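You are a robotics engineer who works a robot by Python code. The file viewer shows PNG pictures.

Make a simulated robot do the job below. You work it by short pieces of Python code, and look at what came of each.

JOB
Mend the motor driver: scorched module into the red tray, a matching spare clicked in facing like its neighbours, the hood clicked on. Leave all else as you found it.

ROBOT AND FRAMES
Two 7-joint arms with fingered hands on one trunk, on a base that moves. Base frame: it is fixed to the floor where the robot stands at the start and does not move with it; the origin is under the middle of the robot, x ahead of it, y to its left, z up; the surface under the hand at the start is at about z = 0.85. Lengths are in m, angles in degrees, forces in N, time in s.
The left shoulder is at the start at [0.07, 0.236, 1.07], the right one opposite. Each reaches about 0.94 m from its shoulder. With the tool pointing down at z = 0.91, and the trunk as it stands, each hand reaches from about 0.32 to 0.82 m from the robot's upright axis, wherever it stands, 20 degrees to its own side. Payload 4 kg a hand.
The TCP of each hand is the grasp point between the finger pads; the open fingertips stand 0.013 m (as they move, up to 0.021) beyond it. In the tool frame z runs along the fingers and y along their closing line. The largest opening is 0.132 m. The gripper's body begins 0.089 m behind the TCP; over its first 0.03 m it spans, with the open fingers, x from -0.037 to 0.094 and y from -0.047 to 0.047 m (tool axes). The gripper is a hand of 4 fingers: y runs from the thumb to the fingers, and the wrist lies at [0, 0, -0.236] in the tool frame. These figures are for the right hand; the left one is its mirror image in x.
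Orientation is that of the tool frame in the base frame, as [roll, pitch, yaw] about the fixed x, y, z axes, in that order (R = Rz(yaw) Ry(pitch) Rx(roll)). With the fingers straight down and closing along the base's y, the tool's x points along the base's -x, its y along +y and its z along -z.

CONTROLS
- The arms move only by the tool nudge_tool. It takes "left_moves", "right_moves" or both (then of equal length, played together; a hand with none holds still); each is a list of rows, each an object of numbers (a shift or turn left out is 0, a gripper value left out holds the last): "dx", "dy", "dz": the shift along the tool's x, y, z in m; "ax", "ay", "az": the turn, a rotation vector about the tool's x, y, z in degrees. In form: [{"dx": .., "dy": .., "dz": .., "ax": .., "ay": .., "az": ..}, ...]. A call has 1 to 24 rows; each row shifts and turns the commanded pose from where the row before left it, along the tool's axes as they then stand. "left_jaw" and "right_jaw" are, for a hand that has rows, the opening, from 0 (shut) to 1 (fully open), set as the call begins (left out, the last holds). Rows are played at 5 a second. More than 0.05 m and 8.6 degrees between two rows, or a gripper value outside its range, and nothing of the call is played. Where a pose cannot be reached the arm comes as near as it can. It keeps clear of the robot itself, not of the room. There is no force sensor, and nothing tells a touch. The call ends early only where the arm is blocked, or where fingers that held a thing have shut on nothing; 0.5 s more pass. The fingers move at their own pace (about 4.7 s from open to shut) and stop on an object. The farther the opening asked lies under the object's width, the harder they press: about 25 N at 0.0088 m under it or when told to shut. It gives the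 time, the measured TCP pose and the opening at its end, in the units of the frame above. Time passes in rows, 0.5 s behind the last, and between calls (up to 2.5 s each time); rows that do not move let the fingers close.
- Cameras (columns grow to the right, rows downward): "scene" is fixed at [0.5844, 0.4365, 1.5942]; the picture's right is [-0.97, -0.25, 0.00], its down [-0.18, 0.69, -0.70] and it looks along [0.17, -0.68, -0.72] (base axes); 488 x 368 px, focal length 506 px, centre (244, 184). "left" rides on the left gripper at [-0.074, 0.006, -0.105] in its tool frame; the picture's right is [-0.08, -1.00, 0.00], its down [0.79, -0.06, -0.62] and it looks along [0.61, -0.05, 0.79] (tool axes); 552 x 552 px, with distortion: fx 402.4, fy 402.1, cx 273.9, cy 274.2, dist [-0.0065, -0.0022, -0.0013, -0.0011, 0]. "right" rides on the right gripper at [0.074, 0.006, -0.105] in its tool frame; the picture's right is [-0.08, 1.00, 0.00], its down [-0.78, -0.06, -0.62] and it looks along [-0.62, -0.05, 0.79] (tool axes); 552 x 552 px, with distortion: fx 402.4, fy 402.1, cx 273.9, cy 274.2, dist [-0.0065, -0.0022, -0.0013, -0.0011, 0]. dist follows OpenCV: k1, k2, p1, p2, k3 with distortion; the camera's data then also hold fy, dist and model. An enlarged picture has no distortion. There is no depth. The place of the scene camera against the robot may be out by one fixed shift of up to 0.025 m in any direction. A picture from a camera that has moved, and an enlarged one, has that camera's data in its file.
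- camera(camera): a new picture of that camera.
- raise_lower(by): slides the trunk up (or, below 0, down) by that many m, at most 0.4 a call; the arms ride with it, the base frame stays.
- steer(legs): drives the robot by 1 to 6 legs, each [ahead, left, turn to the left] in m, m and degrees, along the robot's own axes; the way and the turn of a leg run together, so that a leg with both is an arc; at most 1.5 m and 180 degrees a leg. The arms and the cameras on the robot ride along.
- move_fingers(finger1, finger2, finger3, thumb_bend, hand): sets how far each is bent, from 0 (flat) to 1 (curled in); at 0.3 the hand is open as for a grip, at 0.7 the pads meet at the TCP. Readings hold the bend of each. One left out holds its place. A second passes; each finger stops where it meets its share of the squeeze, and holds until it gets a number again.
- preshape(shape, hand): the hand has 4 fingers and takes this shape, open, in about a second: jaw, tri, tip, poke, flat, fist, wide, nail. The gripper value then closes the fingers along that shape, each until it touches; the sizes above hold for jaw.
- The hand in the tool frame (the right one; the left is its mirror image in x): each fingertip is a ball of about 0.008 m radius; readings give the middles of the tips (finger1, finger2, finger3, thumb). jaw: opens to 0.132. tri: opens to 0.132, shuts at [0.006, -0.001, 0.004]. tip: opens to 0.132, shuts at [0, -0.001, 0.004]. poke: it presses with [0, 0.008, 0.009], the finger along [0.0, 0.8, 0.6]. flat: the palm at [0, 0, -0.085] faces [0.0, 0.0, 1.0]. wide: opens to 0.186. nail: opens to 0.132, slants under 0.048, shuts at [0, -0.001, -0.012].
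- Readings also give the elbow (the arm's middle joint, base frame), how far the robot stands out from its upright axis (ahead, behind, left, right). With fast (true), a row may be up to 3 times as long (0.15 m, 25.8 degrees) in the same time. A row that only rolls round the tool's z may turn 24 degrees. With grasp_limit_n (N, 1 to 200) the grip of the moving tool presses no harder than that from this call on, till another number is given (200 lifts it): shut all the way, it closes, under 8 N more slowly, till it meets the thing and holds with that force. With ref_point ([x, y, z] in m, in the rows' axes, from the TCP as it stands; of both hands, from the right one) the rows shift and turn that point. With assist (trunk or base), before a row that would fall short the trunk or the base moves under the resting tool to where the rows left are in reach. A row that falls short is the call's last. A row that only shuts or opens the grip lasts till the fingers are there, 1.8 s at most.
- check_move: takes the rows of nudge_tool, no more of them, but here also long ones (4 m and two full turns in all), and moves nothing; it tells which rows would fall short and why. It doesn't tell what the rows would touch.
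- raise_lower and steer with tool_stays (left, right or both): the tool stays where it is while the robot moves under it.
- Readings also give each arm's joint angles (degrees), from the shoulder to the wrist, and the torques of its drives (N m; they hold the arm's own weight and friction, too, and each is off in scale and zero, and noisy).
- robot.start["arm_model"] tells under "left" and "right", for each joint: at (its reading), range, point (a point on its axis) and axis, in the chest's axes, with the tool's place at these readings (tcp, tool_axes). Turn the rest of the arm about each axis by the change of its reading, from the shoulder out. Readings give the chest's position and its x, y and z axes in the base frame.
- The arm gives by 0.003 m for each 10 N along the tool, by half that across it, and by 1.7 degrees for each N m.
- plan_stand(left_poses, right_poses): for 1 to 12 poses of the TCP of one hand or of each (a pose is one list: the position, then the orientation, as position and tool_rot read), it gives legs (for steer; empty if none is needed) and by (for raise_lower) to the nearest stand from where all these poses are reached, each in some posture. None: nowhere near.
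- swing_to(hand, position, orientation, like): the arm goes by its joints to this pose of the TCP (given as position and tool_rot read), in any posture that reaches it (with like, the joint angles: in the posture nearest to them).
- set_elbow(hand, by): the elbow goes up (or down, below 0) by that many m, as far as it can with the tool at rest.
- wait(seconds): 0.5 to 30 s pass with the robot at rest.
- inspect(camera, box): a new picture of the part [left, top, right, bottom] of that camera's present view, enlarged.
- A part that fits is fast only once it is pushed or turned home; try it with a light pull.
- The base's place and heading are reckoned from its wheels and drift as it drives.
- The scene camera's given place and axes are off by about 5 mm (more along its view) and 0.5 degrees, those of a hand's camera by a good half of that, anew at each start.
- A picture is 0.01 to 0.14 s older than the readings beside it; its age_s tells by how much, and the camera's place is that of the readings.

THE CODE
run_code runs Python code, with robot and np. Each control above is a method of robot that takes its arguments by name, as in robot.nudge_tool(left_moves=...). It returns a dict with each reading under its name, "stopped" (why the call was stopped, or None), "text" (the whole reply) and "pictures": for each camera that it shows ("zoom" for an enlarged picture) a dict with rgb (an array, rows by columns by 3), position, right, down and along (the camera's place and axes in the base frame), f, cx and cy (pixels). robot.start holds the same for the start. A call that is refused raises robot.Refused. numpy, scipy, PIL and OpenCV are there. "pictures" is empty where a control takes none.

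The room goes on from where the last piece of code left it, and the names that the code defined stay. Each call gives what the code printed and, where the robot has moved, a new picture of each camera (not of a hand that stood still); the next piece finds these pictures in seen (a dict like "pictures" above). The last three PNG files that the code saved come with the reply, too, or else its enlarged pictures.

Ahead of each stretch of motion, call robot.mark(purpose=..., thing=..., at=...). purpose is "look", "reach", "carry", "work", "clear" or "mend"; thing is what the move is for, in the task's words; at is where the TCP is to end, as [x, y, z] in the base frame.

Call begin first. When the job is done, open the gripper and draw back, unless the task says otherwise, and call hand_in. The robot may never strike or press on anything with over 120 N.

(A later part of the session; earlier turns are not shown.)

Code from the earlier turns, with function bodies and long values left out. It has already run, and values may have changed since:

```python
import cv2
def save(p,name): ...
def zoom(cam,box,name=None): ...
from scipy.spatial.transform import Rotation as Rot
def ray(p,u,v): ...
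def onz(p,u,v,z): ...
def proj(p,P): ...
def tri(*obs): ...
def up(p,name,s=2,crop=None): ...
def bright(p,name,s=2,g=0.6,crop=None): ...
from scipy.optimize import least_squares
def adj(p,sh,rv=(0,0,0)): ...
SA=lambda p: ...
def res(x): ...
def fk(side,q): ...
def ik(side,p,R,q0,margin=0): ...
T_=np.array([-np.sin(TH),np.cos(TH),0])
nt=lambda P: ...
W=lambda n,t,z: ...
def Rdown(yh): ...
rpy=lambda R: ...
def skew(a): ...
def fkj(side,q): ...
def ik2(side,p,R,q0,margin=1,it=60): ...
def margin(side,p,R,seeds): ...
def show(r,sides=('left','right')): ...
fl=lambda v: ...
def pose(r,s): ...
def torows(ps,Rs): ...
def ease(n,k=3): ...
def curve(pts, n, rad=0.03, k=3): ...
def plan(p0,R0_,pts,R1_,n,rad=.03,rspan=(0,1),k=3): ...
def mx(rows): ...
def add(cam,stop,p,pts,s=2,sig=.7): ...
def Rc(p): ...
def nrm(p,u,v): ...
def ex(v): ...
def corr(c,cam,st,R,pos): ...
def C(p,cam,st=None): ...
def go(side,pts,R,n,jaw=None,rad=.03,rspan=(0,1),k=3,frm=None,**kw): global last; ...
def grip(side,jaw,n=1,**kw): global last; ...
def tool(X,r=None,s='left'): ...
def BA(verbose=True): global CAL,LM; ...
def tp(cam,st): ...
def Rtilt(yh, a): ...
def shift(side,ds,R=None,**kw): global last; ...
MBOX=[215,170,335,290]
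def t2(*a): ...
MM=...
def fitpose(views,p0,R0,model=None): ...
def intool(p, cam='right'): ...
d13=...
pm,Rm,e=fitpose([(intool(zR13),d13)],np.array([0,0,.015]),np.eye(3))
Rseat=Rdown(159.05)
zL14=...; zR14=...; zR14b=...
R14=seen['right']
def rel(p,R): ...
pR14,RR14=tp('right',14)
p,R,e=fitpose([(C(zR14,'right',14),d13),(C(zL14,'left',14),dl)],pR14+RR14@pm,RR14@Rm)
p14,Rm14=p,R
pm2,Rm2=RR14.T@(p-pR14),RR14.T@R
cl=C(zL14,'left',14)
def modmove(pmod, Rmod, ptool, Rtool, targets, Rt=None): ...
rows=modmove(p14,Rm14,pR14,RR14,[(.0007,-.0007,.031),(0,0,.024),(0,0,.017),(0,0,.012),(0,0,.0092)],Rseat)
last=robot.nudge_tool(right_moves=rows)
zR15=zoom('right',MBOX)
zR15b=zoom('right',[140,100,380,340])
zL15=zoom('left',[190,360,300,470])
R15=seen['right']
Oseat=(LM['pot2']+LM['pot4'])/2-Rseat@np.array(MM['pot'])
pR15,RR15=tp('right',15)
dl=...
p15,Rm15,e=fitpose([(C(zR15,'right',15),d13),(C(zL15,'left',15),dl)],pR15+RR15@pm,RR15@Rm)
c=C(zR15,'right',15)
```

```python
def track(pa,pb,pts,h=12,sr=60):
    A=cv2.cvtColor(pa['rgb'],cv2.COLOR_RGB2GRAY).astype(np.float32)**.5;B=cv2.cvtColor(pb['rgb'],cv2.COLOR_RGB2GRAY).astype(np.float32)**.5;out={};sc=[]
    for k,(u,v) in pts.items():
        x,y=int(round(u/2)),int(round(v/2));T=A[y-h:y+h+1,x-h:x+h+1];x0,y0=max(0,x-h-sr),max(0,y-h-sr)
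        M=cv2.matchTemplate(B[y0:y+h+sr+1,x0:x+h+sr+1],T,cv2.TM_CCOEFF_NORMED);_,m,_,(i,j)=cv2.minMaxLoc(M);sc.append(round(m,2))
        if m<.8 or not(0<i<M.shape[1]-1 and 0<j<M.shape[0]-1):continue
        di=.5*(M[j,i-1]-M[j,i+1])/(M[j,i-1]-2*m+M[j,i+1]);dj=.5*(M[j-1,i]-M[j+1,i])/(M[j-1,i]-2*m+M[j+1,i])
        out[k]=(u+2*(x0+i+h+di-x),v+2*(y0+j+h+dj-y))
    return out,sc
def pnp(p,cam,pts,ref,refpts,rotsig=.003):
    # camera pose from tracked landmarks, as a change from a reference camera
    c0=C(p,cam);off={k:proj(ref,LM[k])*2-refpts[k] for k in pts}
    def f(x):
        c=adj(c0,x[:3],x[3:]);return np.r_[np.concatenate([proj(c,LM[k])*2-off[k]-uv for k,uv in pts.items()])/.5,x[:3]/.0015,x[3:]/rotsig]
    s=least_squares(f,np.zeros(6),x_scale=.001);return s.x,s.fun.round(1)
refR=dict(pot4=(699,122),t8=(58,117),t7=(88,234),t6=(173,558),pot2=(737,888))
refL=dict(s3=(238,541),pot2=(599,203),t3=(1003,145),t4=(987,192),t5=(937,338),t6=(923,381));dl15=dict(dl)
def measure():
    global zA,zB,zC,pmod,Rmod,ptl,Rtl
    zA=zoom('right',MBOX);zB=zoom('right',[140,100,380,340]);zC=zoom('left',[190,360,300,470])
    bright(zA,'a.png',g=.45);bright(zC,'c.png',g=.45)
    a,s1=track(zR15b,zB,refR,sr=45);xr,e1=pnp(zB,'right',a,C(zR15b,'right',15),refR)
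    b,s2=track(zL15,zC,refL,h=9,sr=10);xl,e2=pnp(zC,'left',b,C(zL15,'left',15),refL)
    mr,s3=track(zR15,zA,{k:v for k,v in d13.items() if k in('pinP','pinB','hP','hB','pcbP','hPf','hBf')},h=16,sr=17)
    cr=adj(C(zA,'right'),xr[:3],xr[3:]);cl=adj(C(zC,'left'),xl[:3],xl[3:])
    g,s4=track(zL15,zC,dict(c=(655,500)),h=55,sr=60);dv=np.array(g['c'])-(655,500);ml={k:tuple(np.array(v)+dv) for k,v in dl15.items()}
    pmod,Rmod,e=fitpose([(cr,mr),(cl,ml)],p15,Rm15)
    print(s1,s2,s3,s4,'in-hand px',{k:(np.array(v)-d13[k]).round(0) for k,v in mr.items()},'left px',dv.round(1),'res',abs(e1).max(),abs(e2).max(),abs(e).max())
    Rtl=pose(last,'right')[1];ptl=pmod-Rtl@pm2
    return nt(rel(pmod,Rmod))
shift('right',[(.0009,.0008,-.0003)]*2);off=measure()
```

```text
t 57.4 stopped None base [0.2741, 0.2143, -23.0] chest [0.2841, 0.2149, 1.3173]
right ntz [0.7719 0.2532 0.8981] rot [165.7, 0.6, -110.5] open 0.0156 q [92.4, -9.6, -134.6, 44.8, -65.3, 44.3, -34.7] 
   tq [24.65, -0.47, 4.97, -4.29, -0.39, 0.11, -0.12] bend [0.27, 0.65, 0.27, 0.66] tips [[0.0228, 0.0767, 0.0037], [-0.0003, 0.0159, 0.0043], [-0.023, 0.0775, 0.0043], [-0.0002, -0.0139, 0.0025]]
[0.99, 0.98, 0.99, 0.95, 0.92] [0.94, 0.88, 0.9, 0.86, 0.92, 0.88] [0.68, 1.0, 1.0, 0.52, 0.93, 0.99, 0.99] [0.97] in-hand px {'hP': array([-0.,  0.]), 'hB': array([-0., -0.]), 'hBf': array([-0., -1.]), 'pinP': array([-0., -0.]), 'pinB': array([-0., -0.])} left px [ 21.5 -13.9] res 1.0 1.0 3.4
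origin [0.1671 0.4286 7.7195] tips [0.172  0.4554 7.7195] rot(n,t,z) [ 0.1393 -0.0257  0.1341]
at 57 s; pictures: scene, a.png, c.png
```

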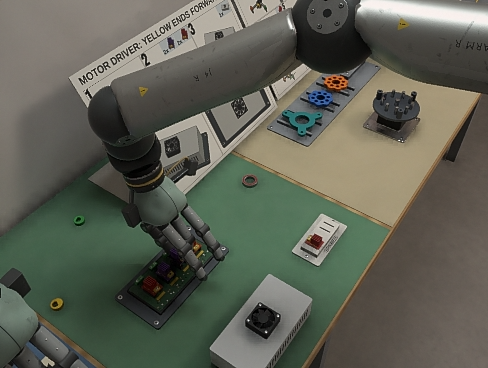

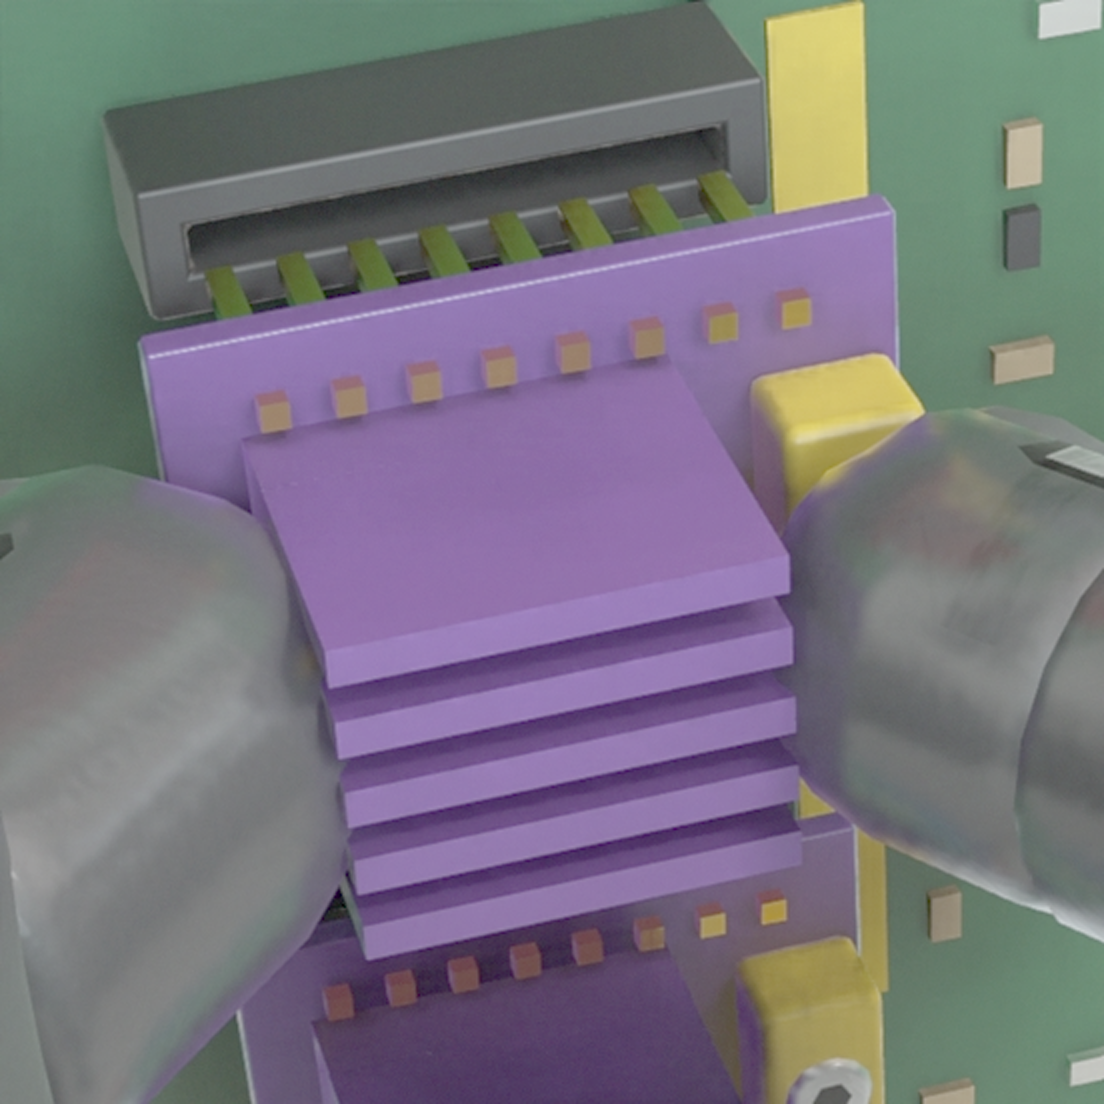

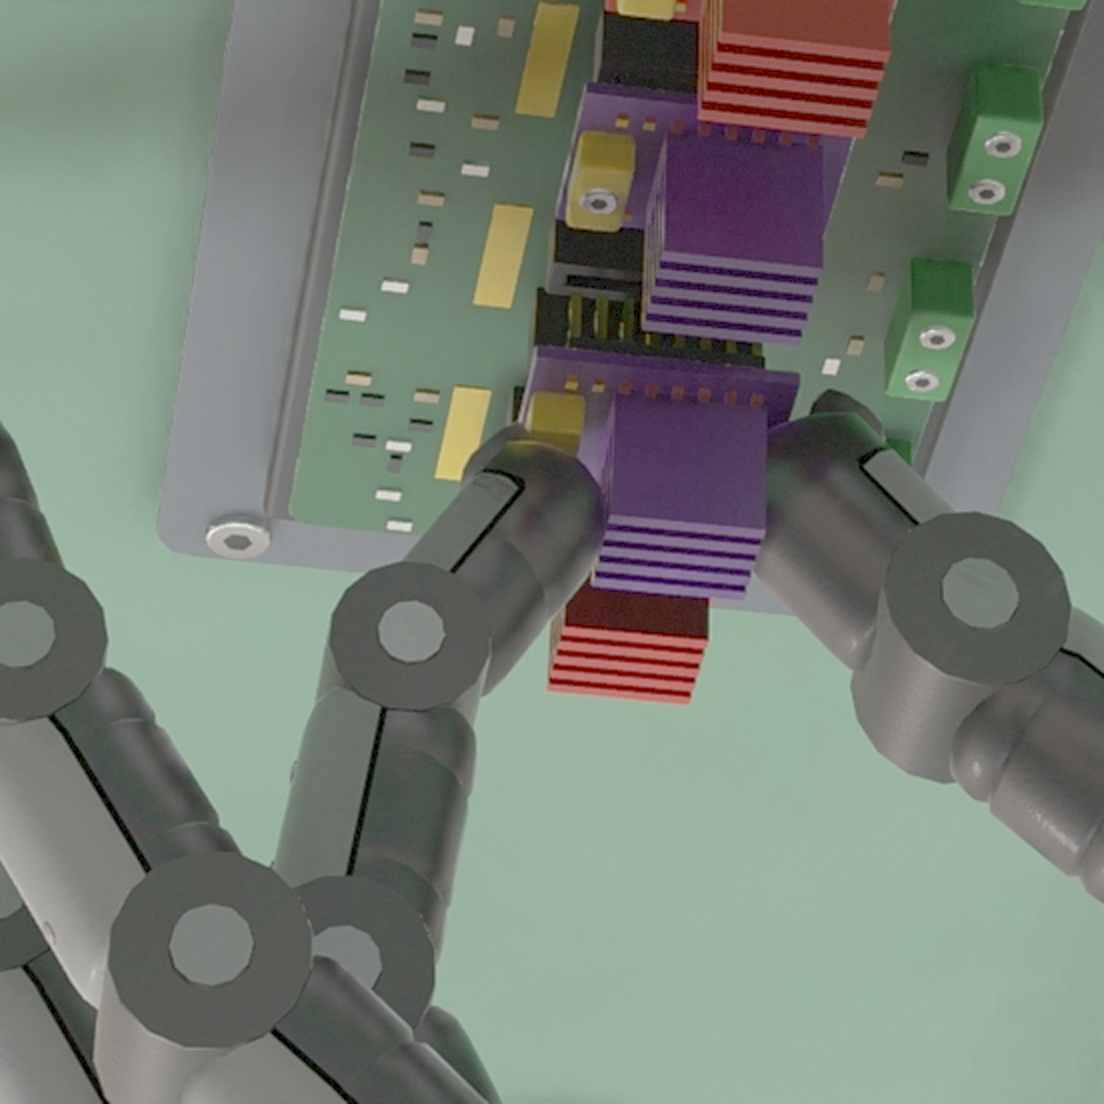

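```python
robot.mark(purpose='work',thing='matching spare',at=fl(np.array(last['right_position'])-[0,0,.008]))
shift('right',[(-.0001,-.00035,-.0006),(0,0,-.001),(0,0,-.001),(0,0,-.001)]);off=measure()
```

```text
t 58.6 stopped None base [0.2741, 0.2143, -23.0] chest [0.2836, 0.2149, 1.3173]
right ntz [0.7708 0.2527 0.8943] rot [165.7, 0.6, -110.5] open 0.0157 q [92.0, -9.8, -134.8, 44.4, -65.1, 44.3, -34.7] 
   tq [24.98, -0.23, 4.97, -3.78, -0.5, 0.25, -0.05] bend [0.27, 0.65, 0.27, 0.66] tips [[0.0228, 0.0767, 0.0037], [-0.0003, 0.0159, 0.0043], [-0.023, 0.0775, 0.0043], [-0.0006, -0.0139, 0.002]]
[0.97, 0.98, 0.98, 0.97, 0.93] [0.95, 0.87, 0.91, 0.87, 0.92, 0.93] [0.56, 0.99, 0.98, 0.46, 0.98, 0.96, 0.96] [0.88] in-hand px {'hP': array([12.,  5.]), 'hB': array([15., 10.]), 'hBf': array([12.,  6.]), 'pinP': array([ 1., -3.]), 'pinB': array([3., 3.])} left px [ 15.4 -39.2] res 0.7 0.4 5.0
origin [-0.5541  0.372   5.1468] tips [-0.3845  0.1764  5.1499] rot(n,t,z) [-1.0234 -0.8784  0.5666]
at 59 s; pictures: scene, a.png, c.png
```

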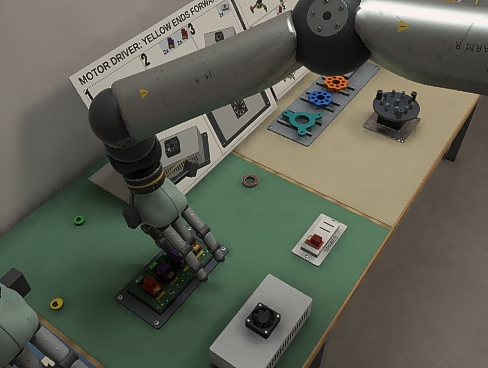

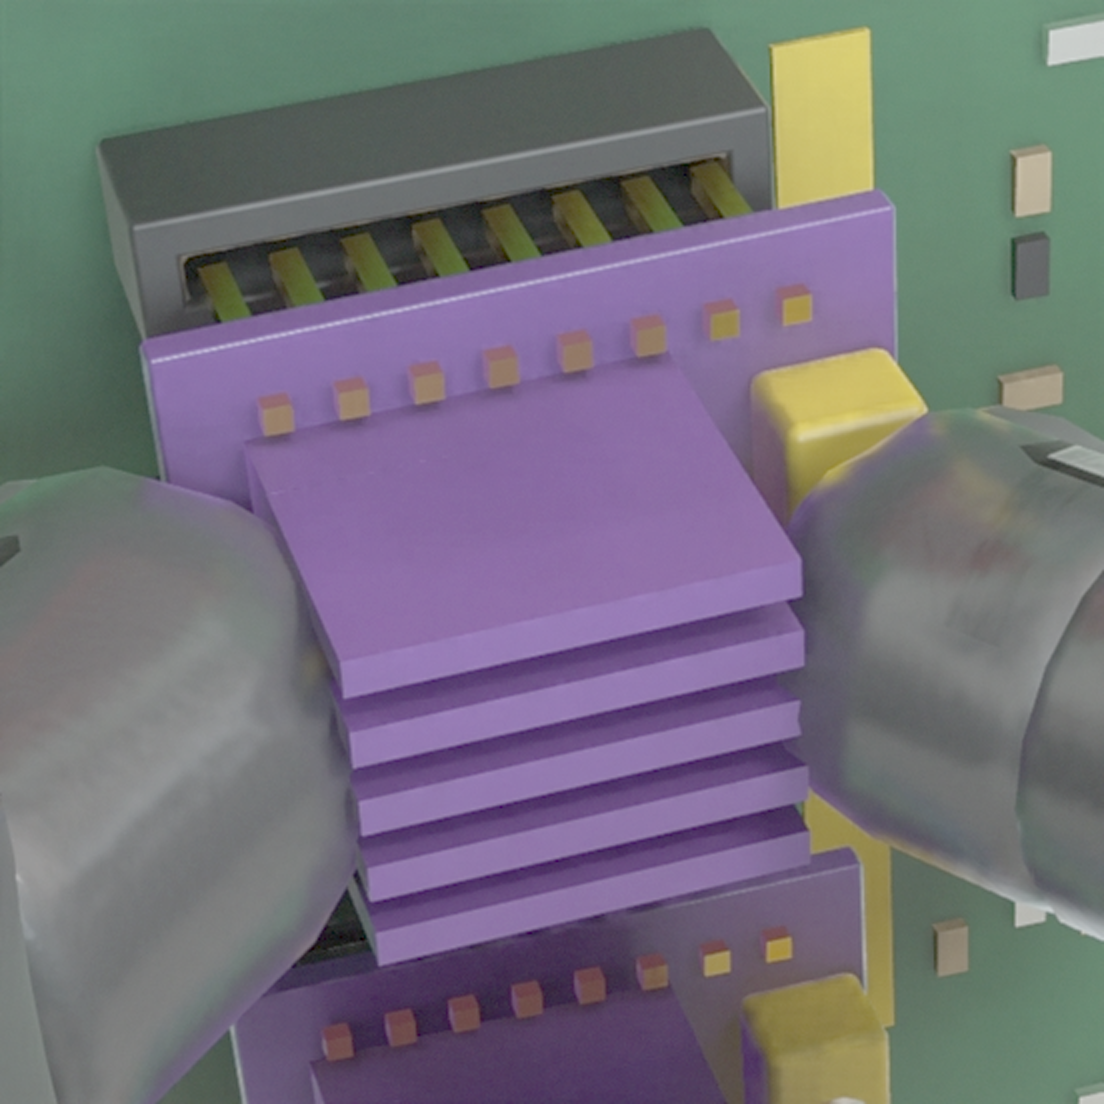

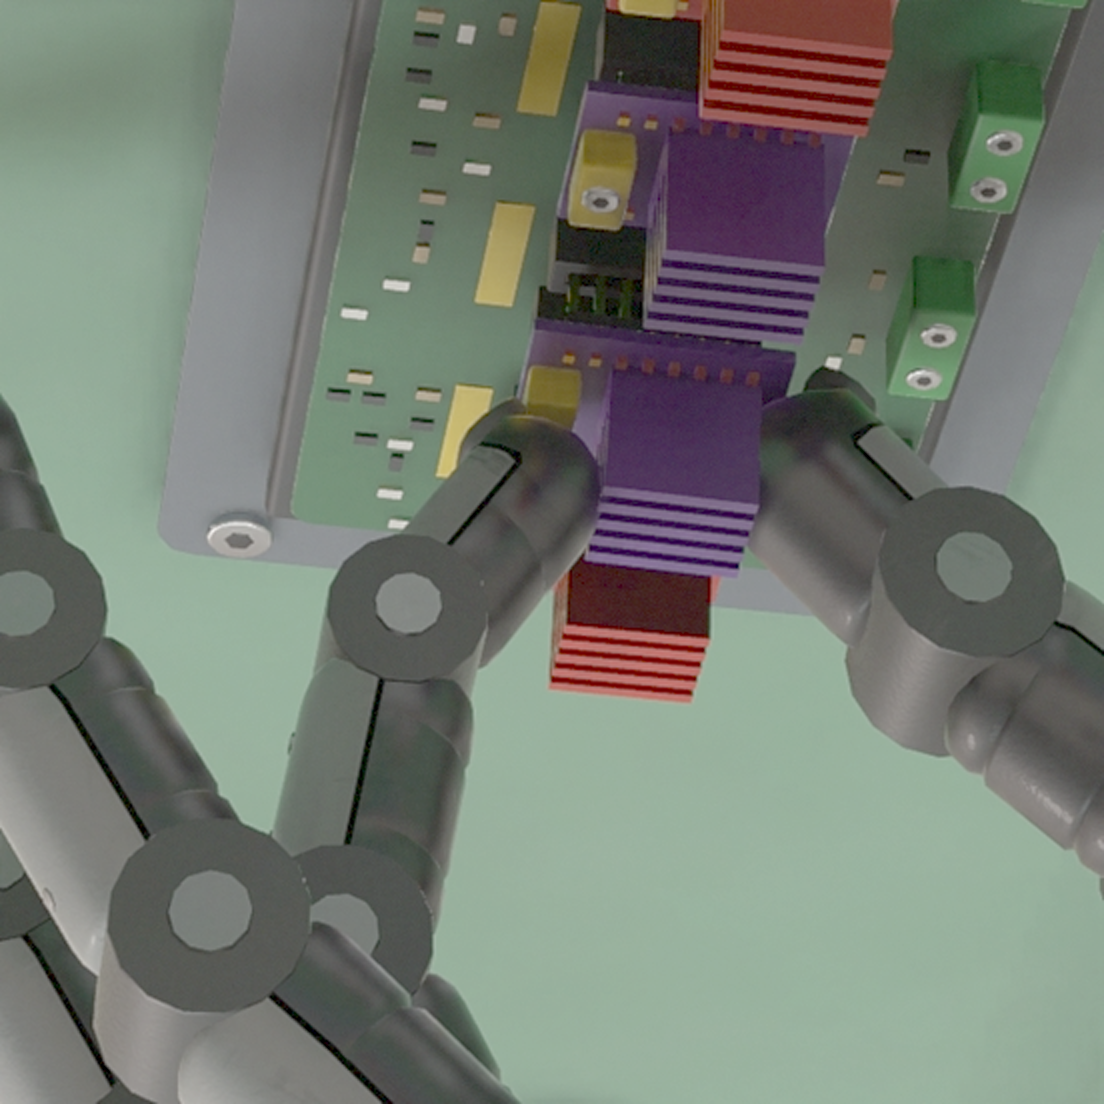

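```python
shift('right',[(.0005,-.0001,-.0005),(0,0,-.001),(0,0,-.001),(0,0,-.0005)]);off=measure()
```

```text
t 59.7 stopped None base [0.2741, 0.2143, -23.0] chest [0.2815, 0.2165, 1.3177]
right ntz [0.77   0.2529 0.8942] rot [165.7, 0.7, -110.6] open 0.0157 q [91.7, -9.9, -135.1, 43.9, -64.9, 44.6, -34.9] 
   tq [21.8, -0.71, 3.84, -3.79, -0.21, -0.37, -0.07] bend [0.27, 0.65, 0.27, 0.66] tips [[0.0228, 0.0767, 0.0037], [-0.0003, 0.0159, 0.0043], [-0.023, 0.0775, 0.0043], [0.0004, -0.0128, 0.002]]
[0.97, 0.98, 0.98, 0.95, 0.88] [0.93, 0.87, 0.88, 0.83, 0.9, 0.89] [0.44, 0.98, 0.97, 0.59, 0.95, 0.96, 0.96] [0.82] in-hand px {'hP': array([28.,  3.]), 'hB': array([32., 13.]), 'hBf': array([30., 11.]), 'pinP': array([ 7., -2.]), 'pinB': array([12., 11.])} left px [ 19.4 -44.6] res 0.6 0.5 7.1
origin [-0.4753  0.0685  4.2137] tips [-0.1182  0.0163  4.2196] rot(n,t,z) [-0.2824 -1.859   0.6137]
at 60 s; pictures: scene, a.png, c.png
```

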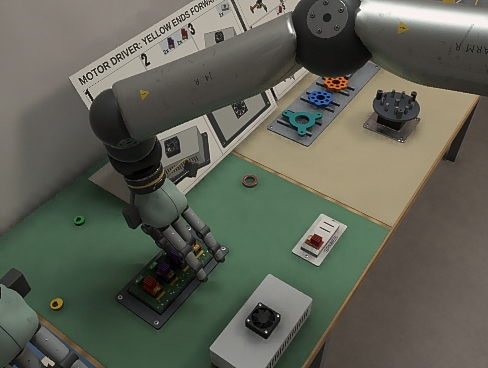

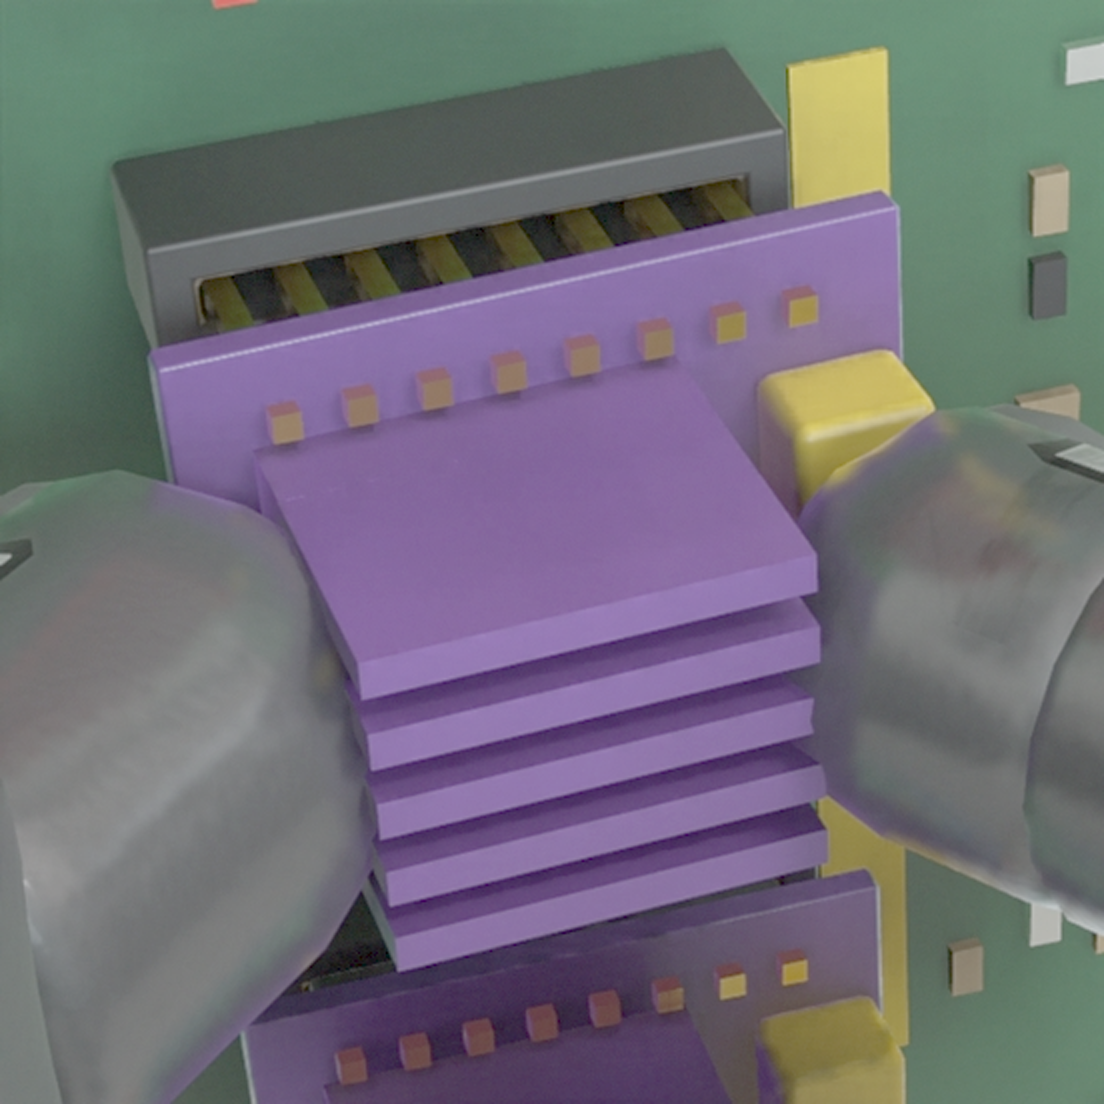

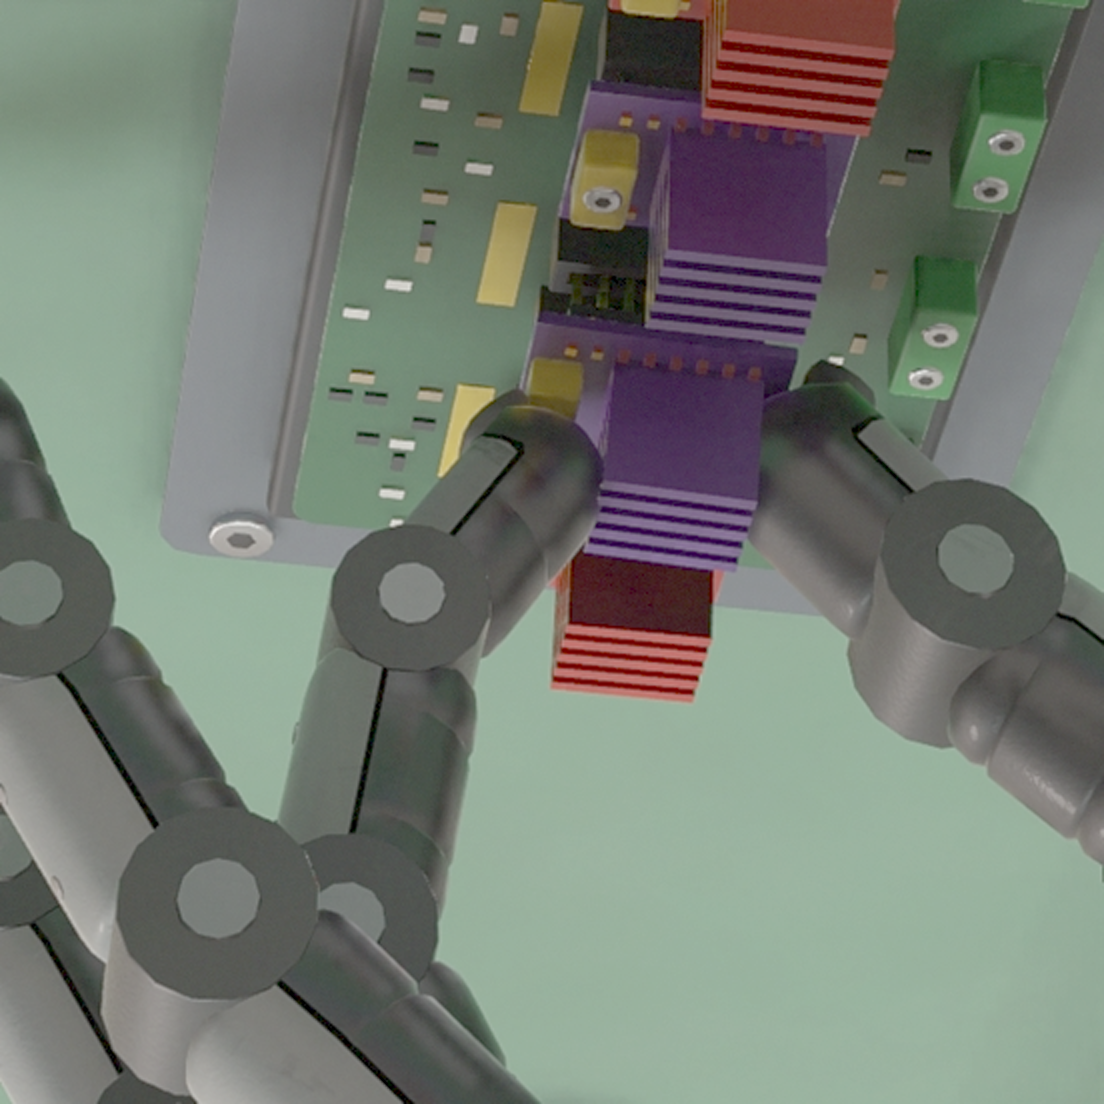

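```python
def push(dzs,deg=0,dn=0,dt=0):
    global last
    piv=pmod+Rmod@[0,0,.008];ps=[ptl];Rs=[Rtl];n=len(dzs);h=0
    for i,d in enumerate(dzs):
        w=(i+1)/n;E=ex(T_*np.radians(deg)*w);h+=d;ps.append(piv+E@(ptl-piv)+W(dn*w,dt*w,-h));Rs.append(E@Rtl)
    last=robot.nudge_tool(right_moves=torows(ps,Rs));show(last,('right',))
push([.001,.001,.001,.0005],deg=2.2);off=measure()
```

```text
t 60.5 stopped None base [0.2741, 0.2143, -23.0] chest [0.2812, 0.2165, 1.3177]
right ntz [0.7714 0.2527 0.8912] rot [163.7, 0.6, -110.8] open 0.0171 q [90.1, -13.3, -140.9, 37.6, -64.5, 52.1, -36.5] 
   tq [21.37, -1.56, 3.35, -4.39, 0.22, -0.38, -0.03] bend [0.27, 0.64, 0.27, 0.66] tips [[0.0228, 0.0767, 0.0037], [-0.0001, 0.0179, 0.0045], [-0.023, 0.0775, 0.0043], [0.0001, -0.0121, 0.0009]]
[0.97, 0.96, 0.97, 0.96, 0.84] [0.93, 0.85, 0.91, 0.77, 0.93, 0.96] [0.46, 0.69, 0.47, 0.68, 0.49, 0.96, 0.95] [0.82] in-hand px {'pinP': array([25., -2.]), 'pinB': array([32., 17.])} left px [ 23.6 -56.4] res 0.9 0.4 4.5
origin [-0.2079  0.1014  2.794 ] tips [-0.203   0.1033  2.794 ] rot(n,t,z) [ 0.0097 -0.0258  0.5941]
at 61 s; pictures: scene, a.png, c.png
```

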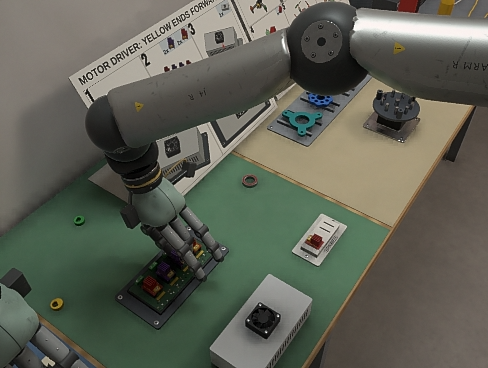

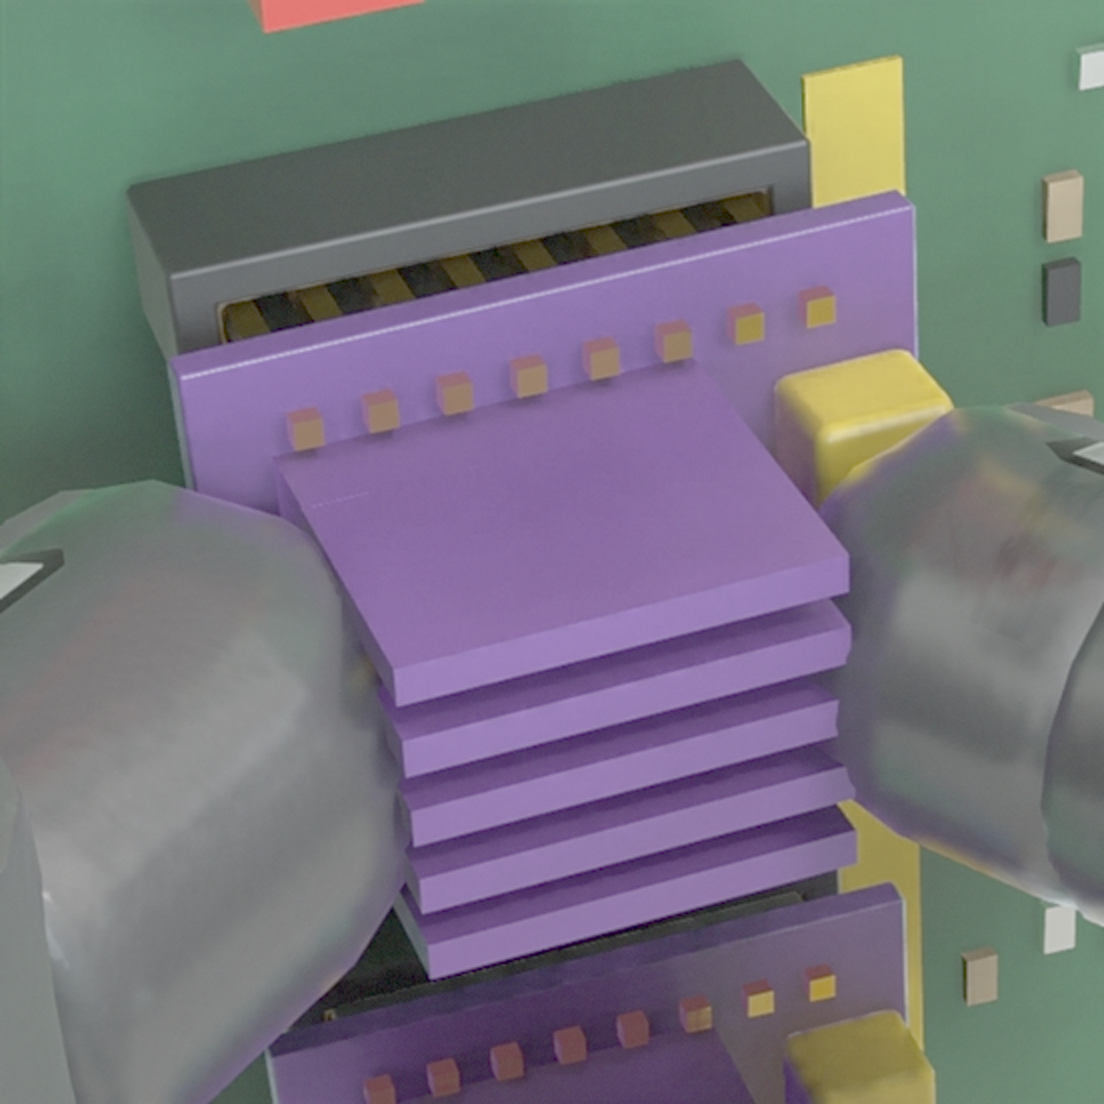

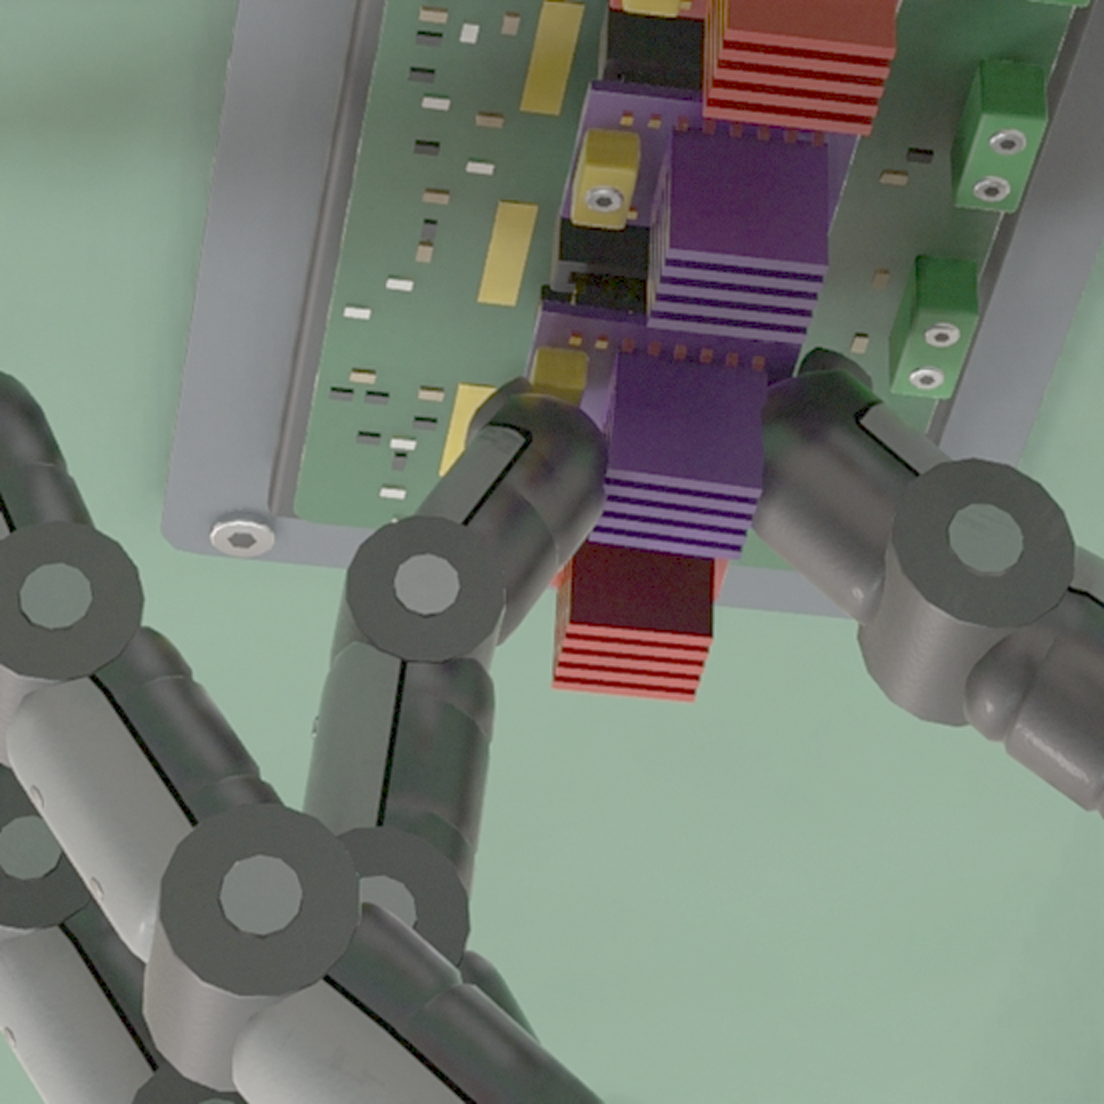

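```python
def measure():
    global zA,zB,zC,pmod,Rmod,ptl,Rtl,prevA,prevmr
    zA=zoom('right',MBOX);zB=zoom('right',[140,100,380,340]);zC=zoom('left',[190,360,300,470])
    bright(zA,'a.png',g=.45);bright(zC,'c.png',g=.45)
    a,s1=track(zR15b,zB,refR,sr=45);xr,e1=pnp(zB,'right',a,C(zR15b,'right',15),refR)
    b,s2=track(zL15,zC,refL,h=9,sr=10);xl,e2=pnp(zC,'left',b,C(zL15,'left',15),refL)
    mr,s3=track(prevA,zA,prevmr,h=16,sr=17)
    if len(mr)==len(prevmr):prevA,prevmr=zA,mr
    cr=adj(C(zA,'right'),xr[:3],xr[3:]);cl=adj(C(zC,'left'),xl[:3],xl[3:])
    g,s4=track(zL15,zC,dict(c=(655,555)),h=26,sr=60);dv=np.array(g['c'])-(655,555) if g else None
    g,s4=track(prevC,zC,dict(c=(679,444)),h=55,sr=30);dv=np.array(g['c'])-(679,444)+(23.6,-56.4);ml={k:tuple(np.array(v)+dv) for k,v in dl15.items()}
    pmod,Rmod,e=fitpose([(cr,mr),(cl,ml)],p15,Rm15)
    print(s1,s2,s3,s4,'in-hand px',{k:(np.array(v)-d13[k]).round(0) for k,v in mr.items()},'left px',dv.round(1),'res',abs(e1).max(),abs(e2).max(),abs(e).max())
    Rtl=pose(last,'right')[1];ptl=pmod-Rtl@pm2
    return nt(rel(pmod,Rmod))
prevA,prevC=zA,zC;prevmr=dict(pinP=(821,312),pinB=(308,433),hP=(848,553),hB=(392,668),hBf=(434,980))
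push([.001,.001,.001,.001],dn=.0004);off=measure()
```

```text
t 61.5 stopped None base [0.2741, 0.2143, -23.0] chest [0.2829, 0.2157, 1.3172]
right ntz [0.7713 0.2529 0.8886] rot [163.4, 0.7, -110.8] open 0.0171 q [89.4, -14.0, -142.5, 36.1, -63.7, 53.7, -36.4] 
   tq [18.66, -1.19, 2.84, -3.08, 0.2, -0.83, -0.01] bend [0.27, 0.64, 0.27, 0.67] tips [[0.0228, 0.0767, 0.0037], [-0.0001, 0.0179, 0.0045], [-0.023, 0.0775, 0.0043], [-0.0003, -0.0103, -0.0002]]
[0.94, 0.96, 0.95, 0.94, 0.82] [0.94, 0.79, 0.93, 0.65, 0.93, 0.95] [0.97, 0.97, 0.99, 0.9, 0.9] [0.84] in-hand px {'pinP': array([32., -0.]), 'pinB': array([37., 17.]), 'hP': array([64.,  5.]), 'hB': array([70., 20.]), 'hBf': array([68., 22.])} left px [ 29.7 -81.9] res 0.6 0.3 7.4
origin [ 0.1203  0.129  -0.2164] tips [ 0.3406  0.0928 -0.2142] rot(n,t,z) [-0.1915 -1.1468  0.3214]
at 62 s; pictures: scene, right, a.png, c.png
```

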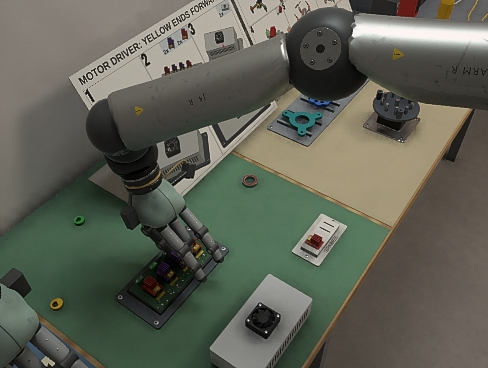

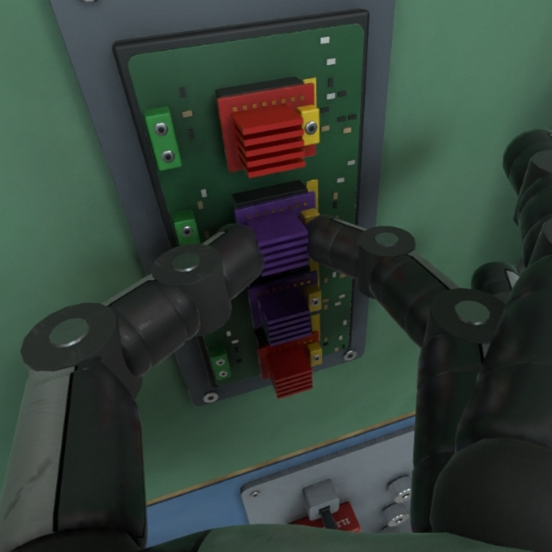

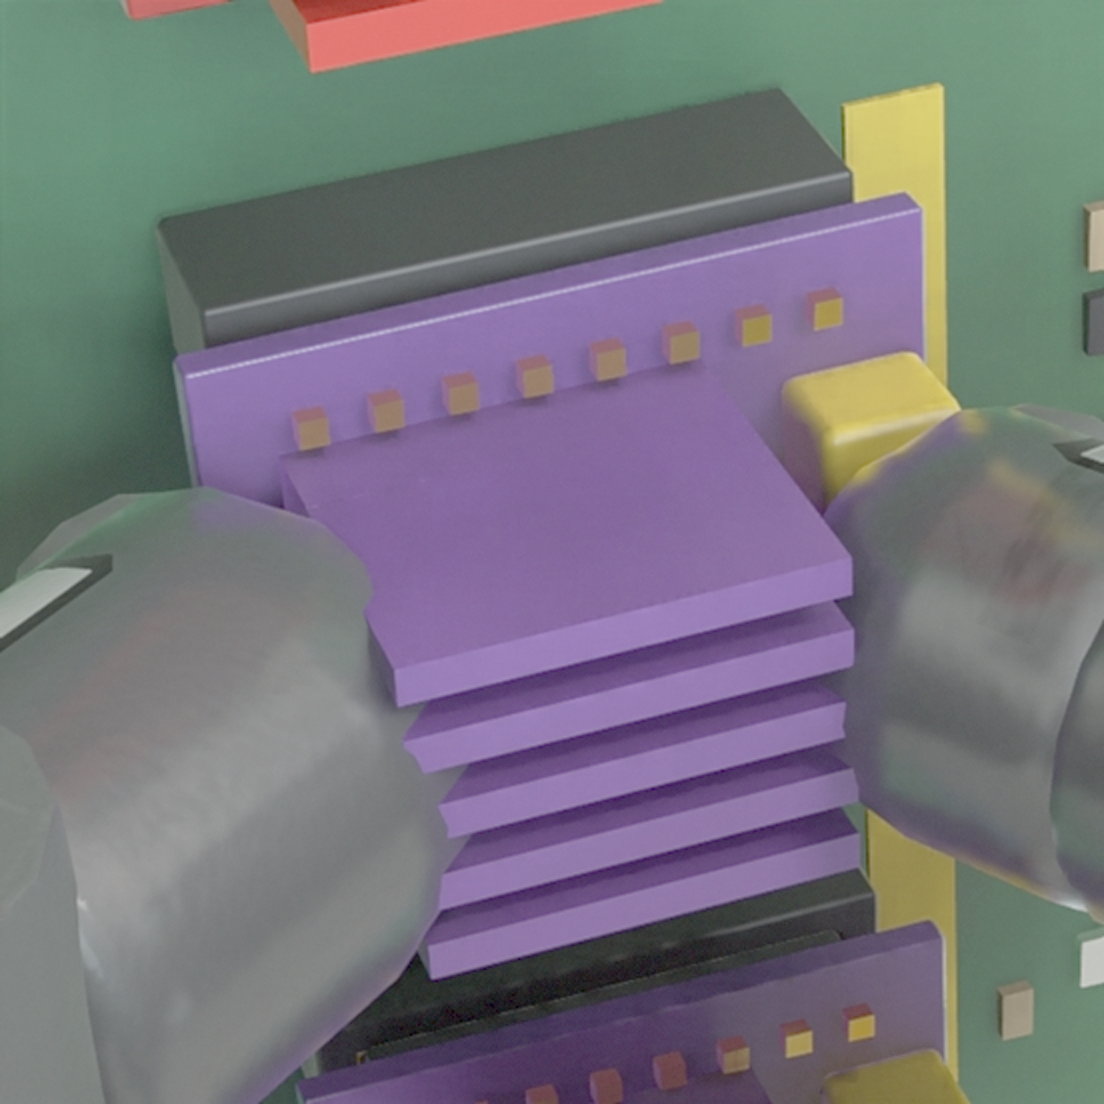

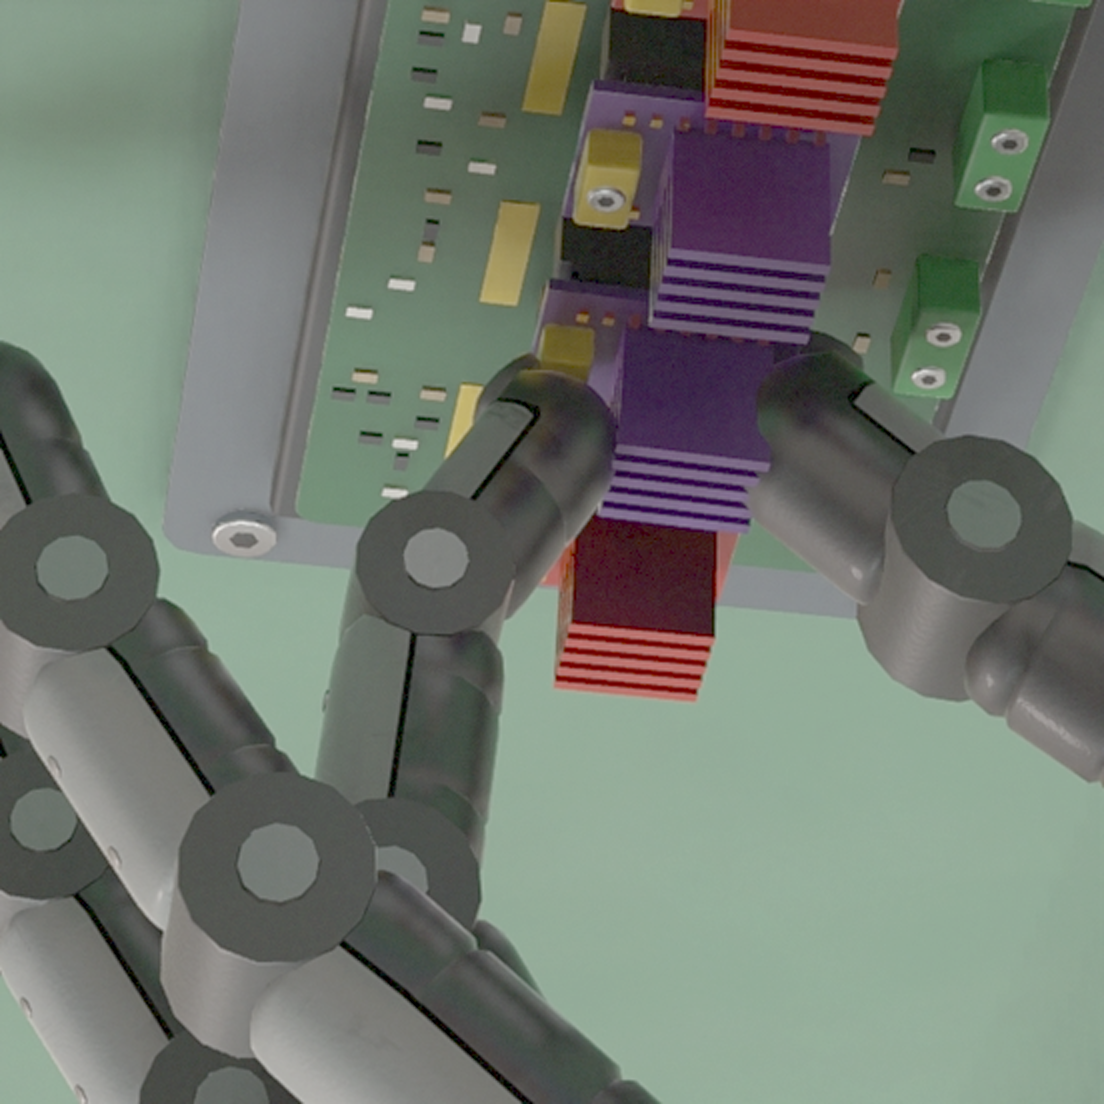

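```python
push([-.002,-.002,-.002,-.001,-.0005],deg=-2.2,dn=-.0005)
prevA,prevmr=zR15,{k:d13[k] for k in('pinP','pinB','hP','hB','hBf')}
try: off=measure()
except Exception as e: print('measure failed',e)
```

```text
t 62.9 stopped None base [0.2741, 0.2142, -23.0] chest [0.2844, 0.2142, 1.3171]
right ntz [0.7714 0.2536 0.8907] rot [165.5, 0.6, -110.6] open 0.0161 q [91.2, -10.3, -135.2, 43.0, -65.2, 44.7, -35.2] 
   tq [27.09, -0.67, 5.53, -3.56, -0.61, 0.3, -0.23] bend [0.27, 0.64, 0.27, 0.66] tips [[0.0228, 0.0767, 0.0037], [-0.0001, 0.0175, 0.005], [-0.023, 0.0775, 0.0043], [-0.0006, -0.0142, 0.0025]]
measure failed 'c'
at 63 s; pictures: scene, a.png, c.png
```

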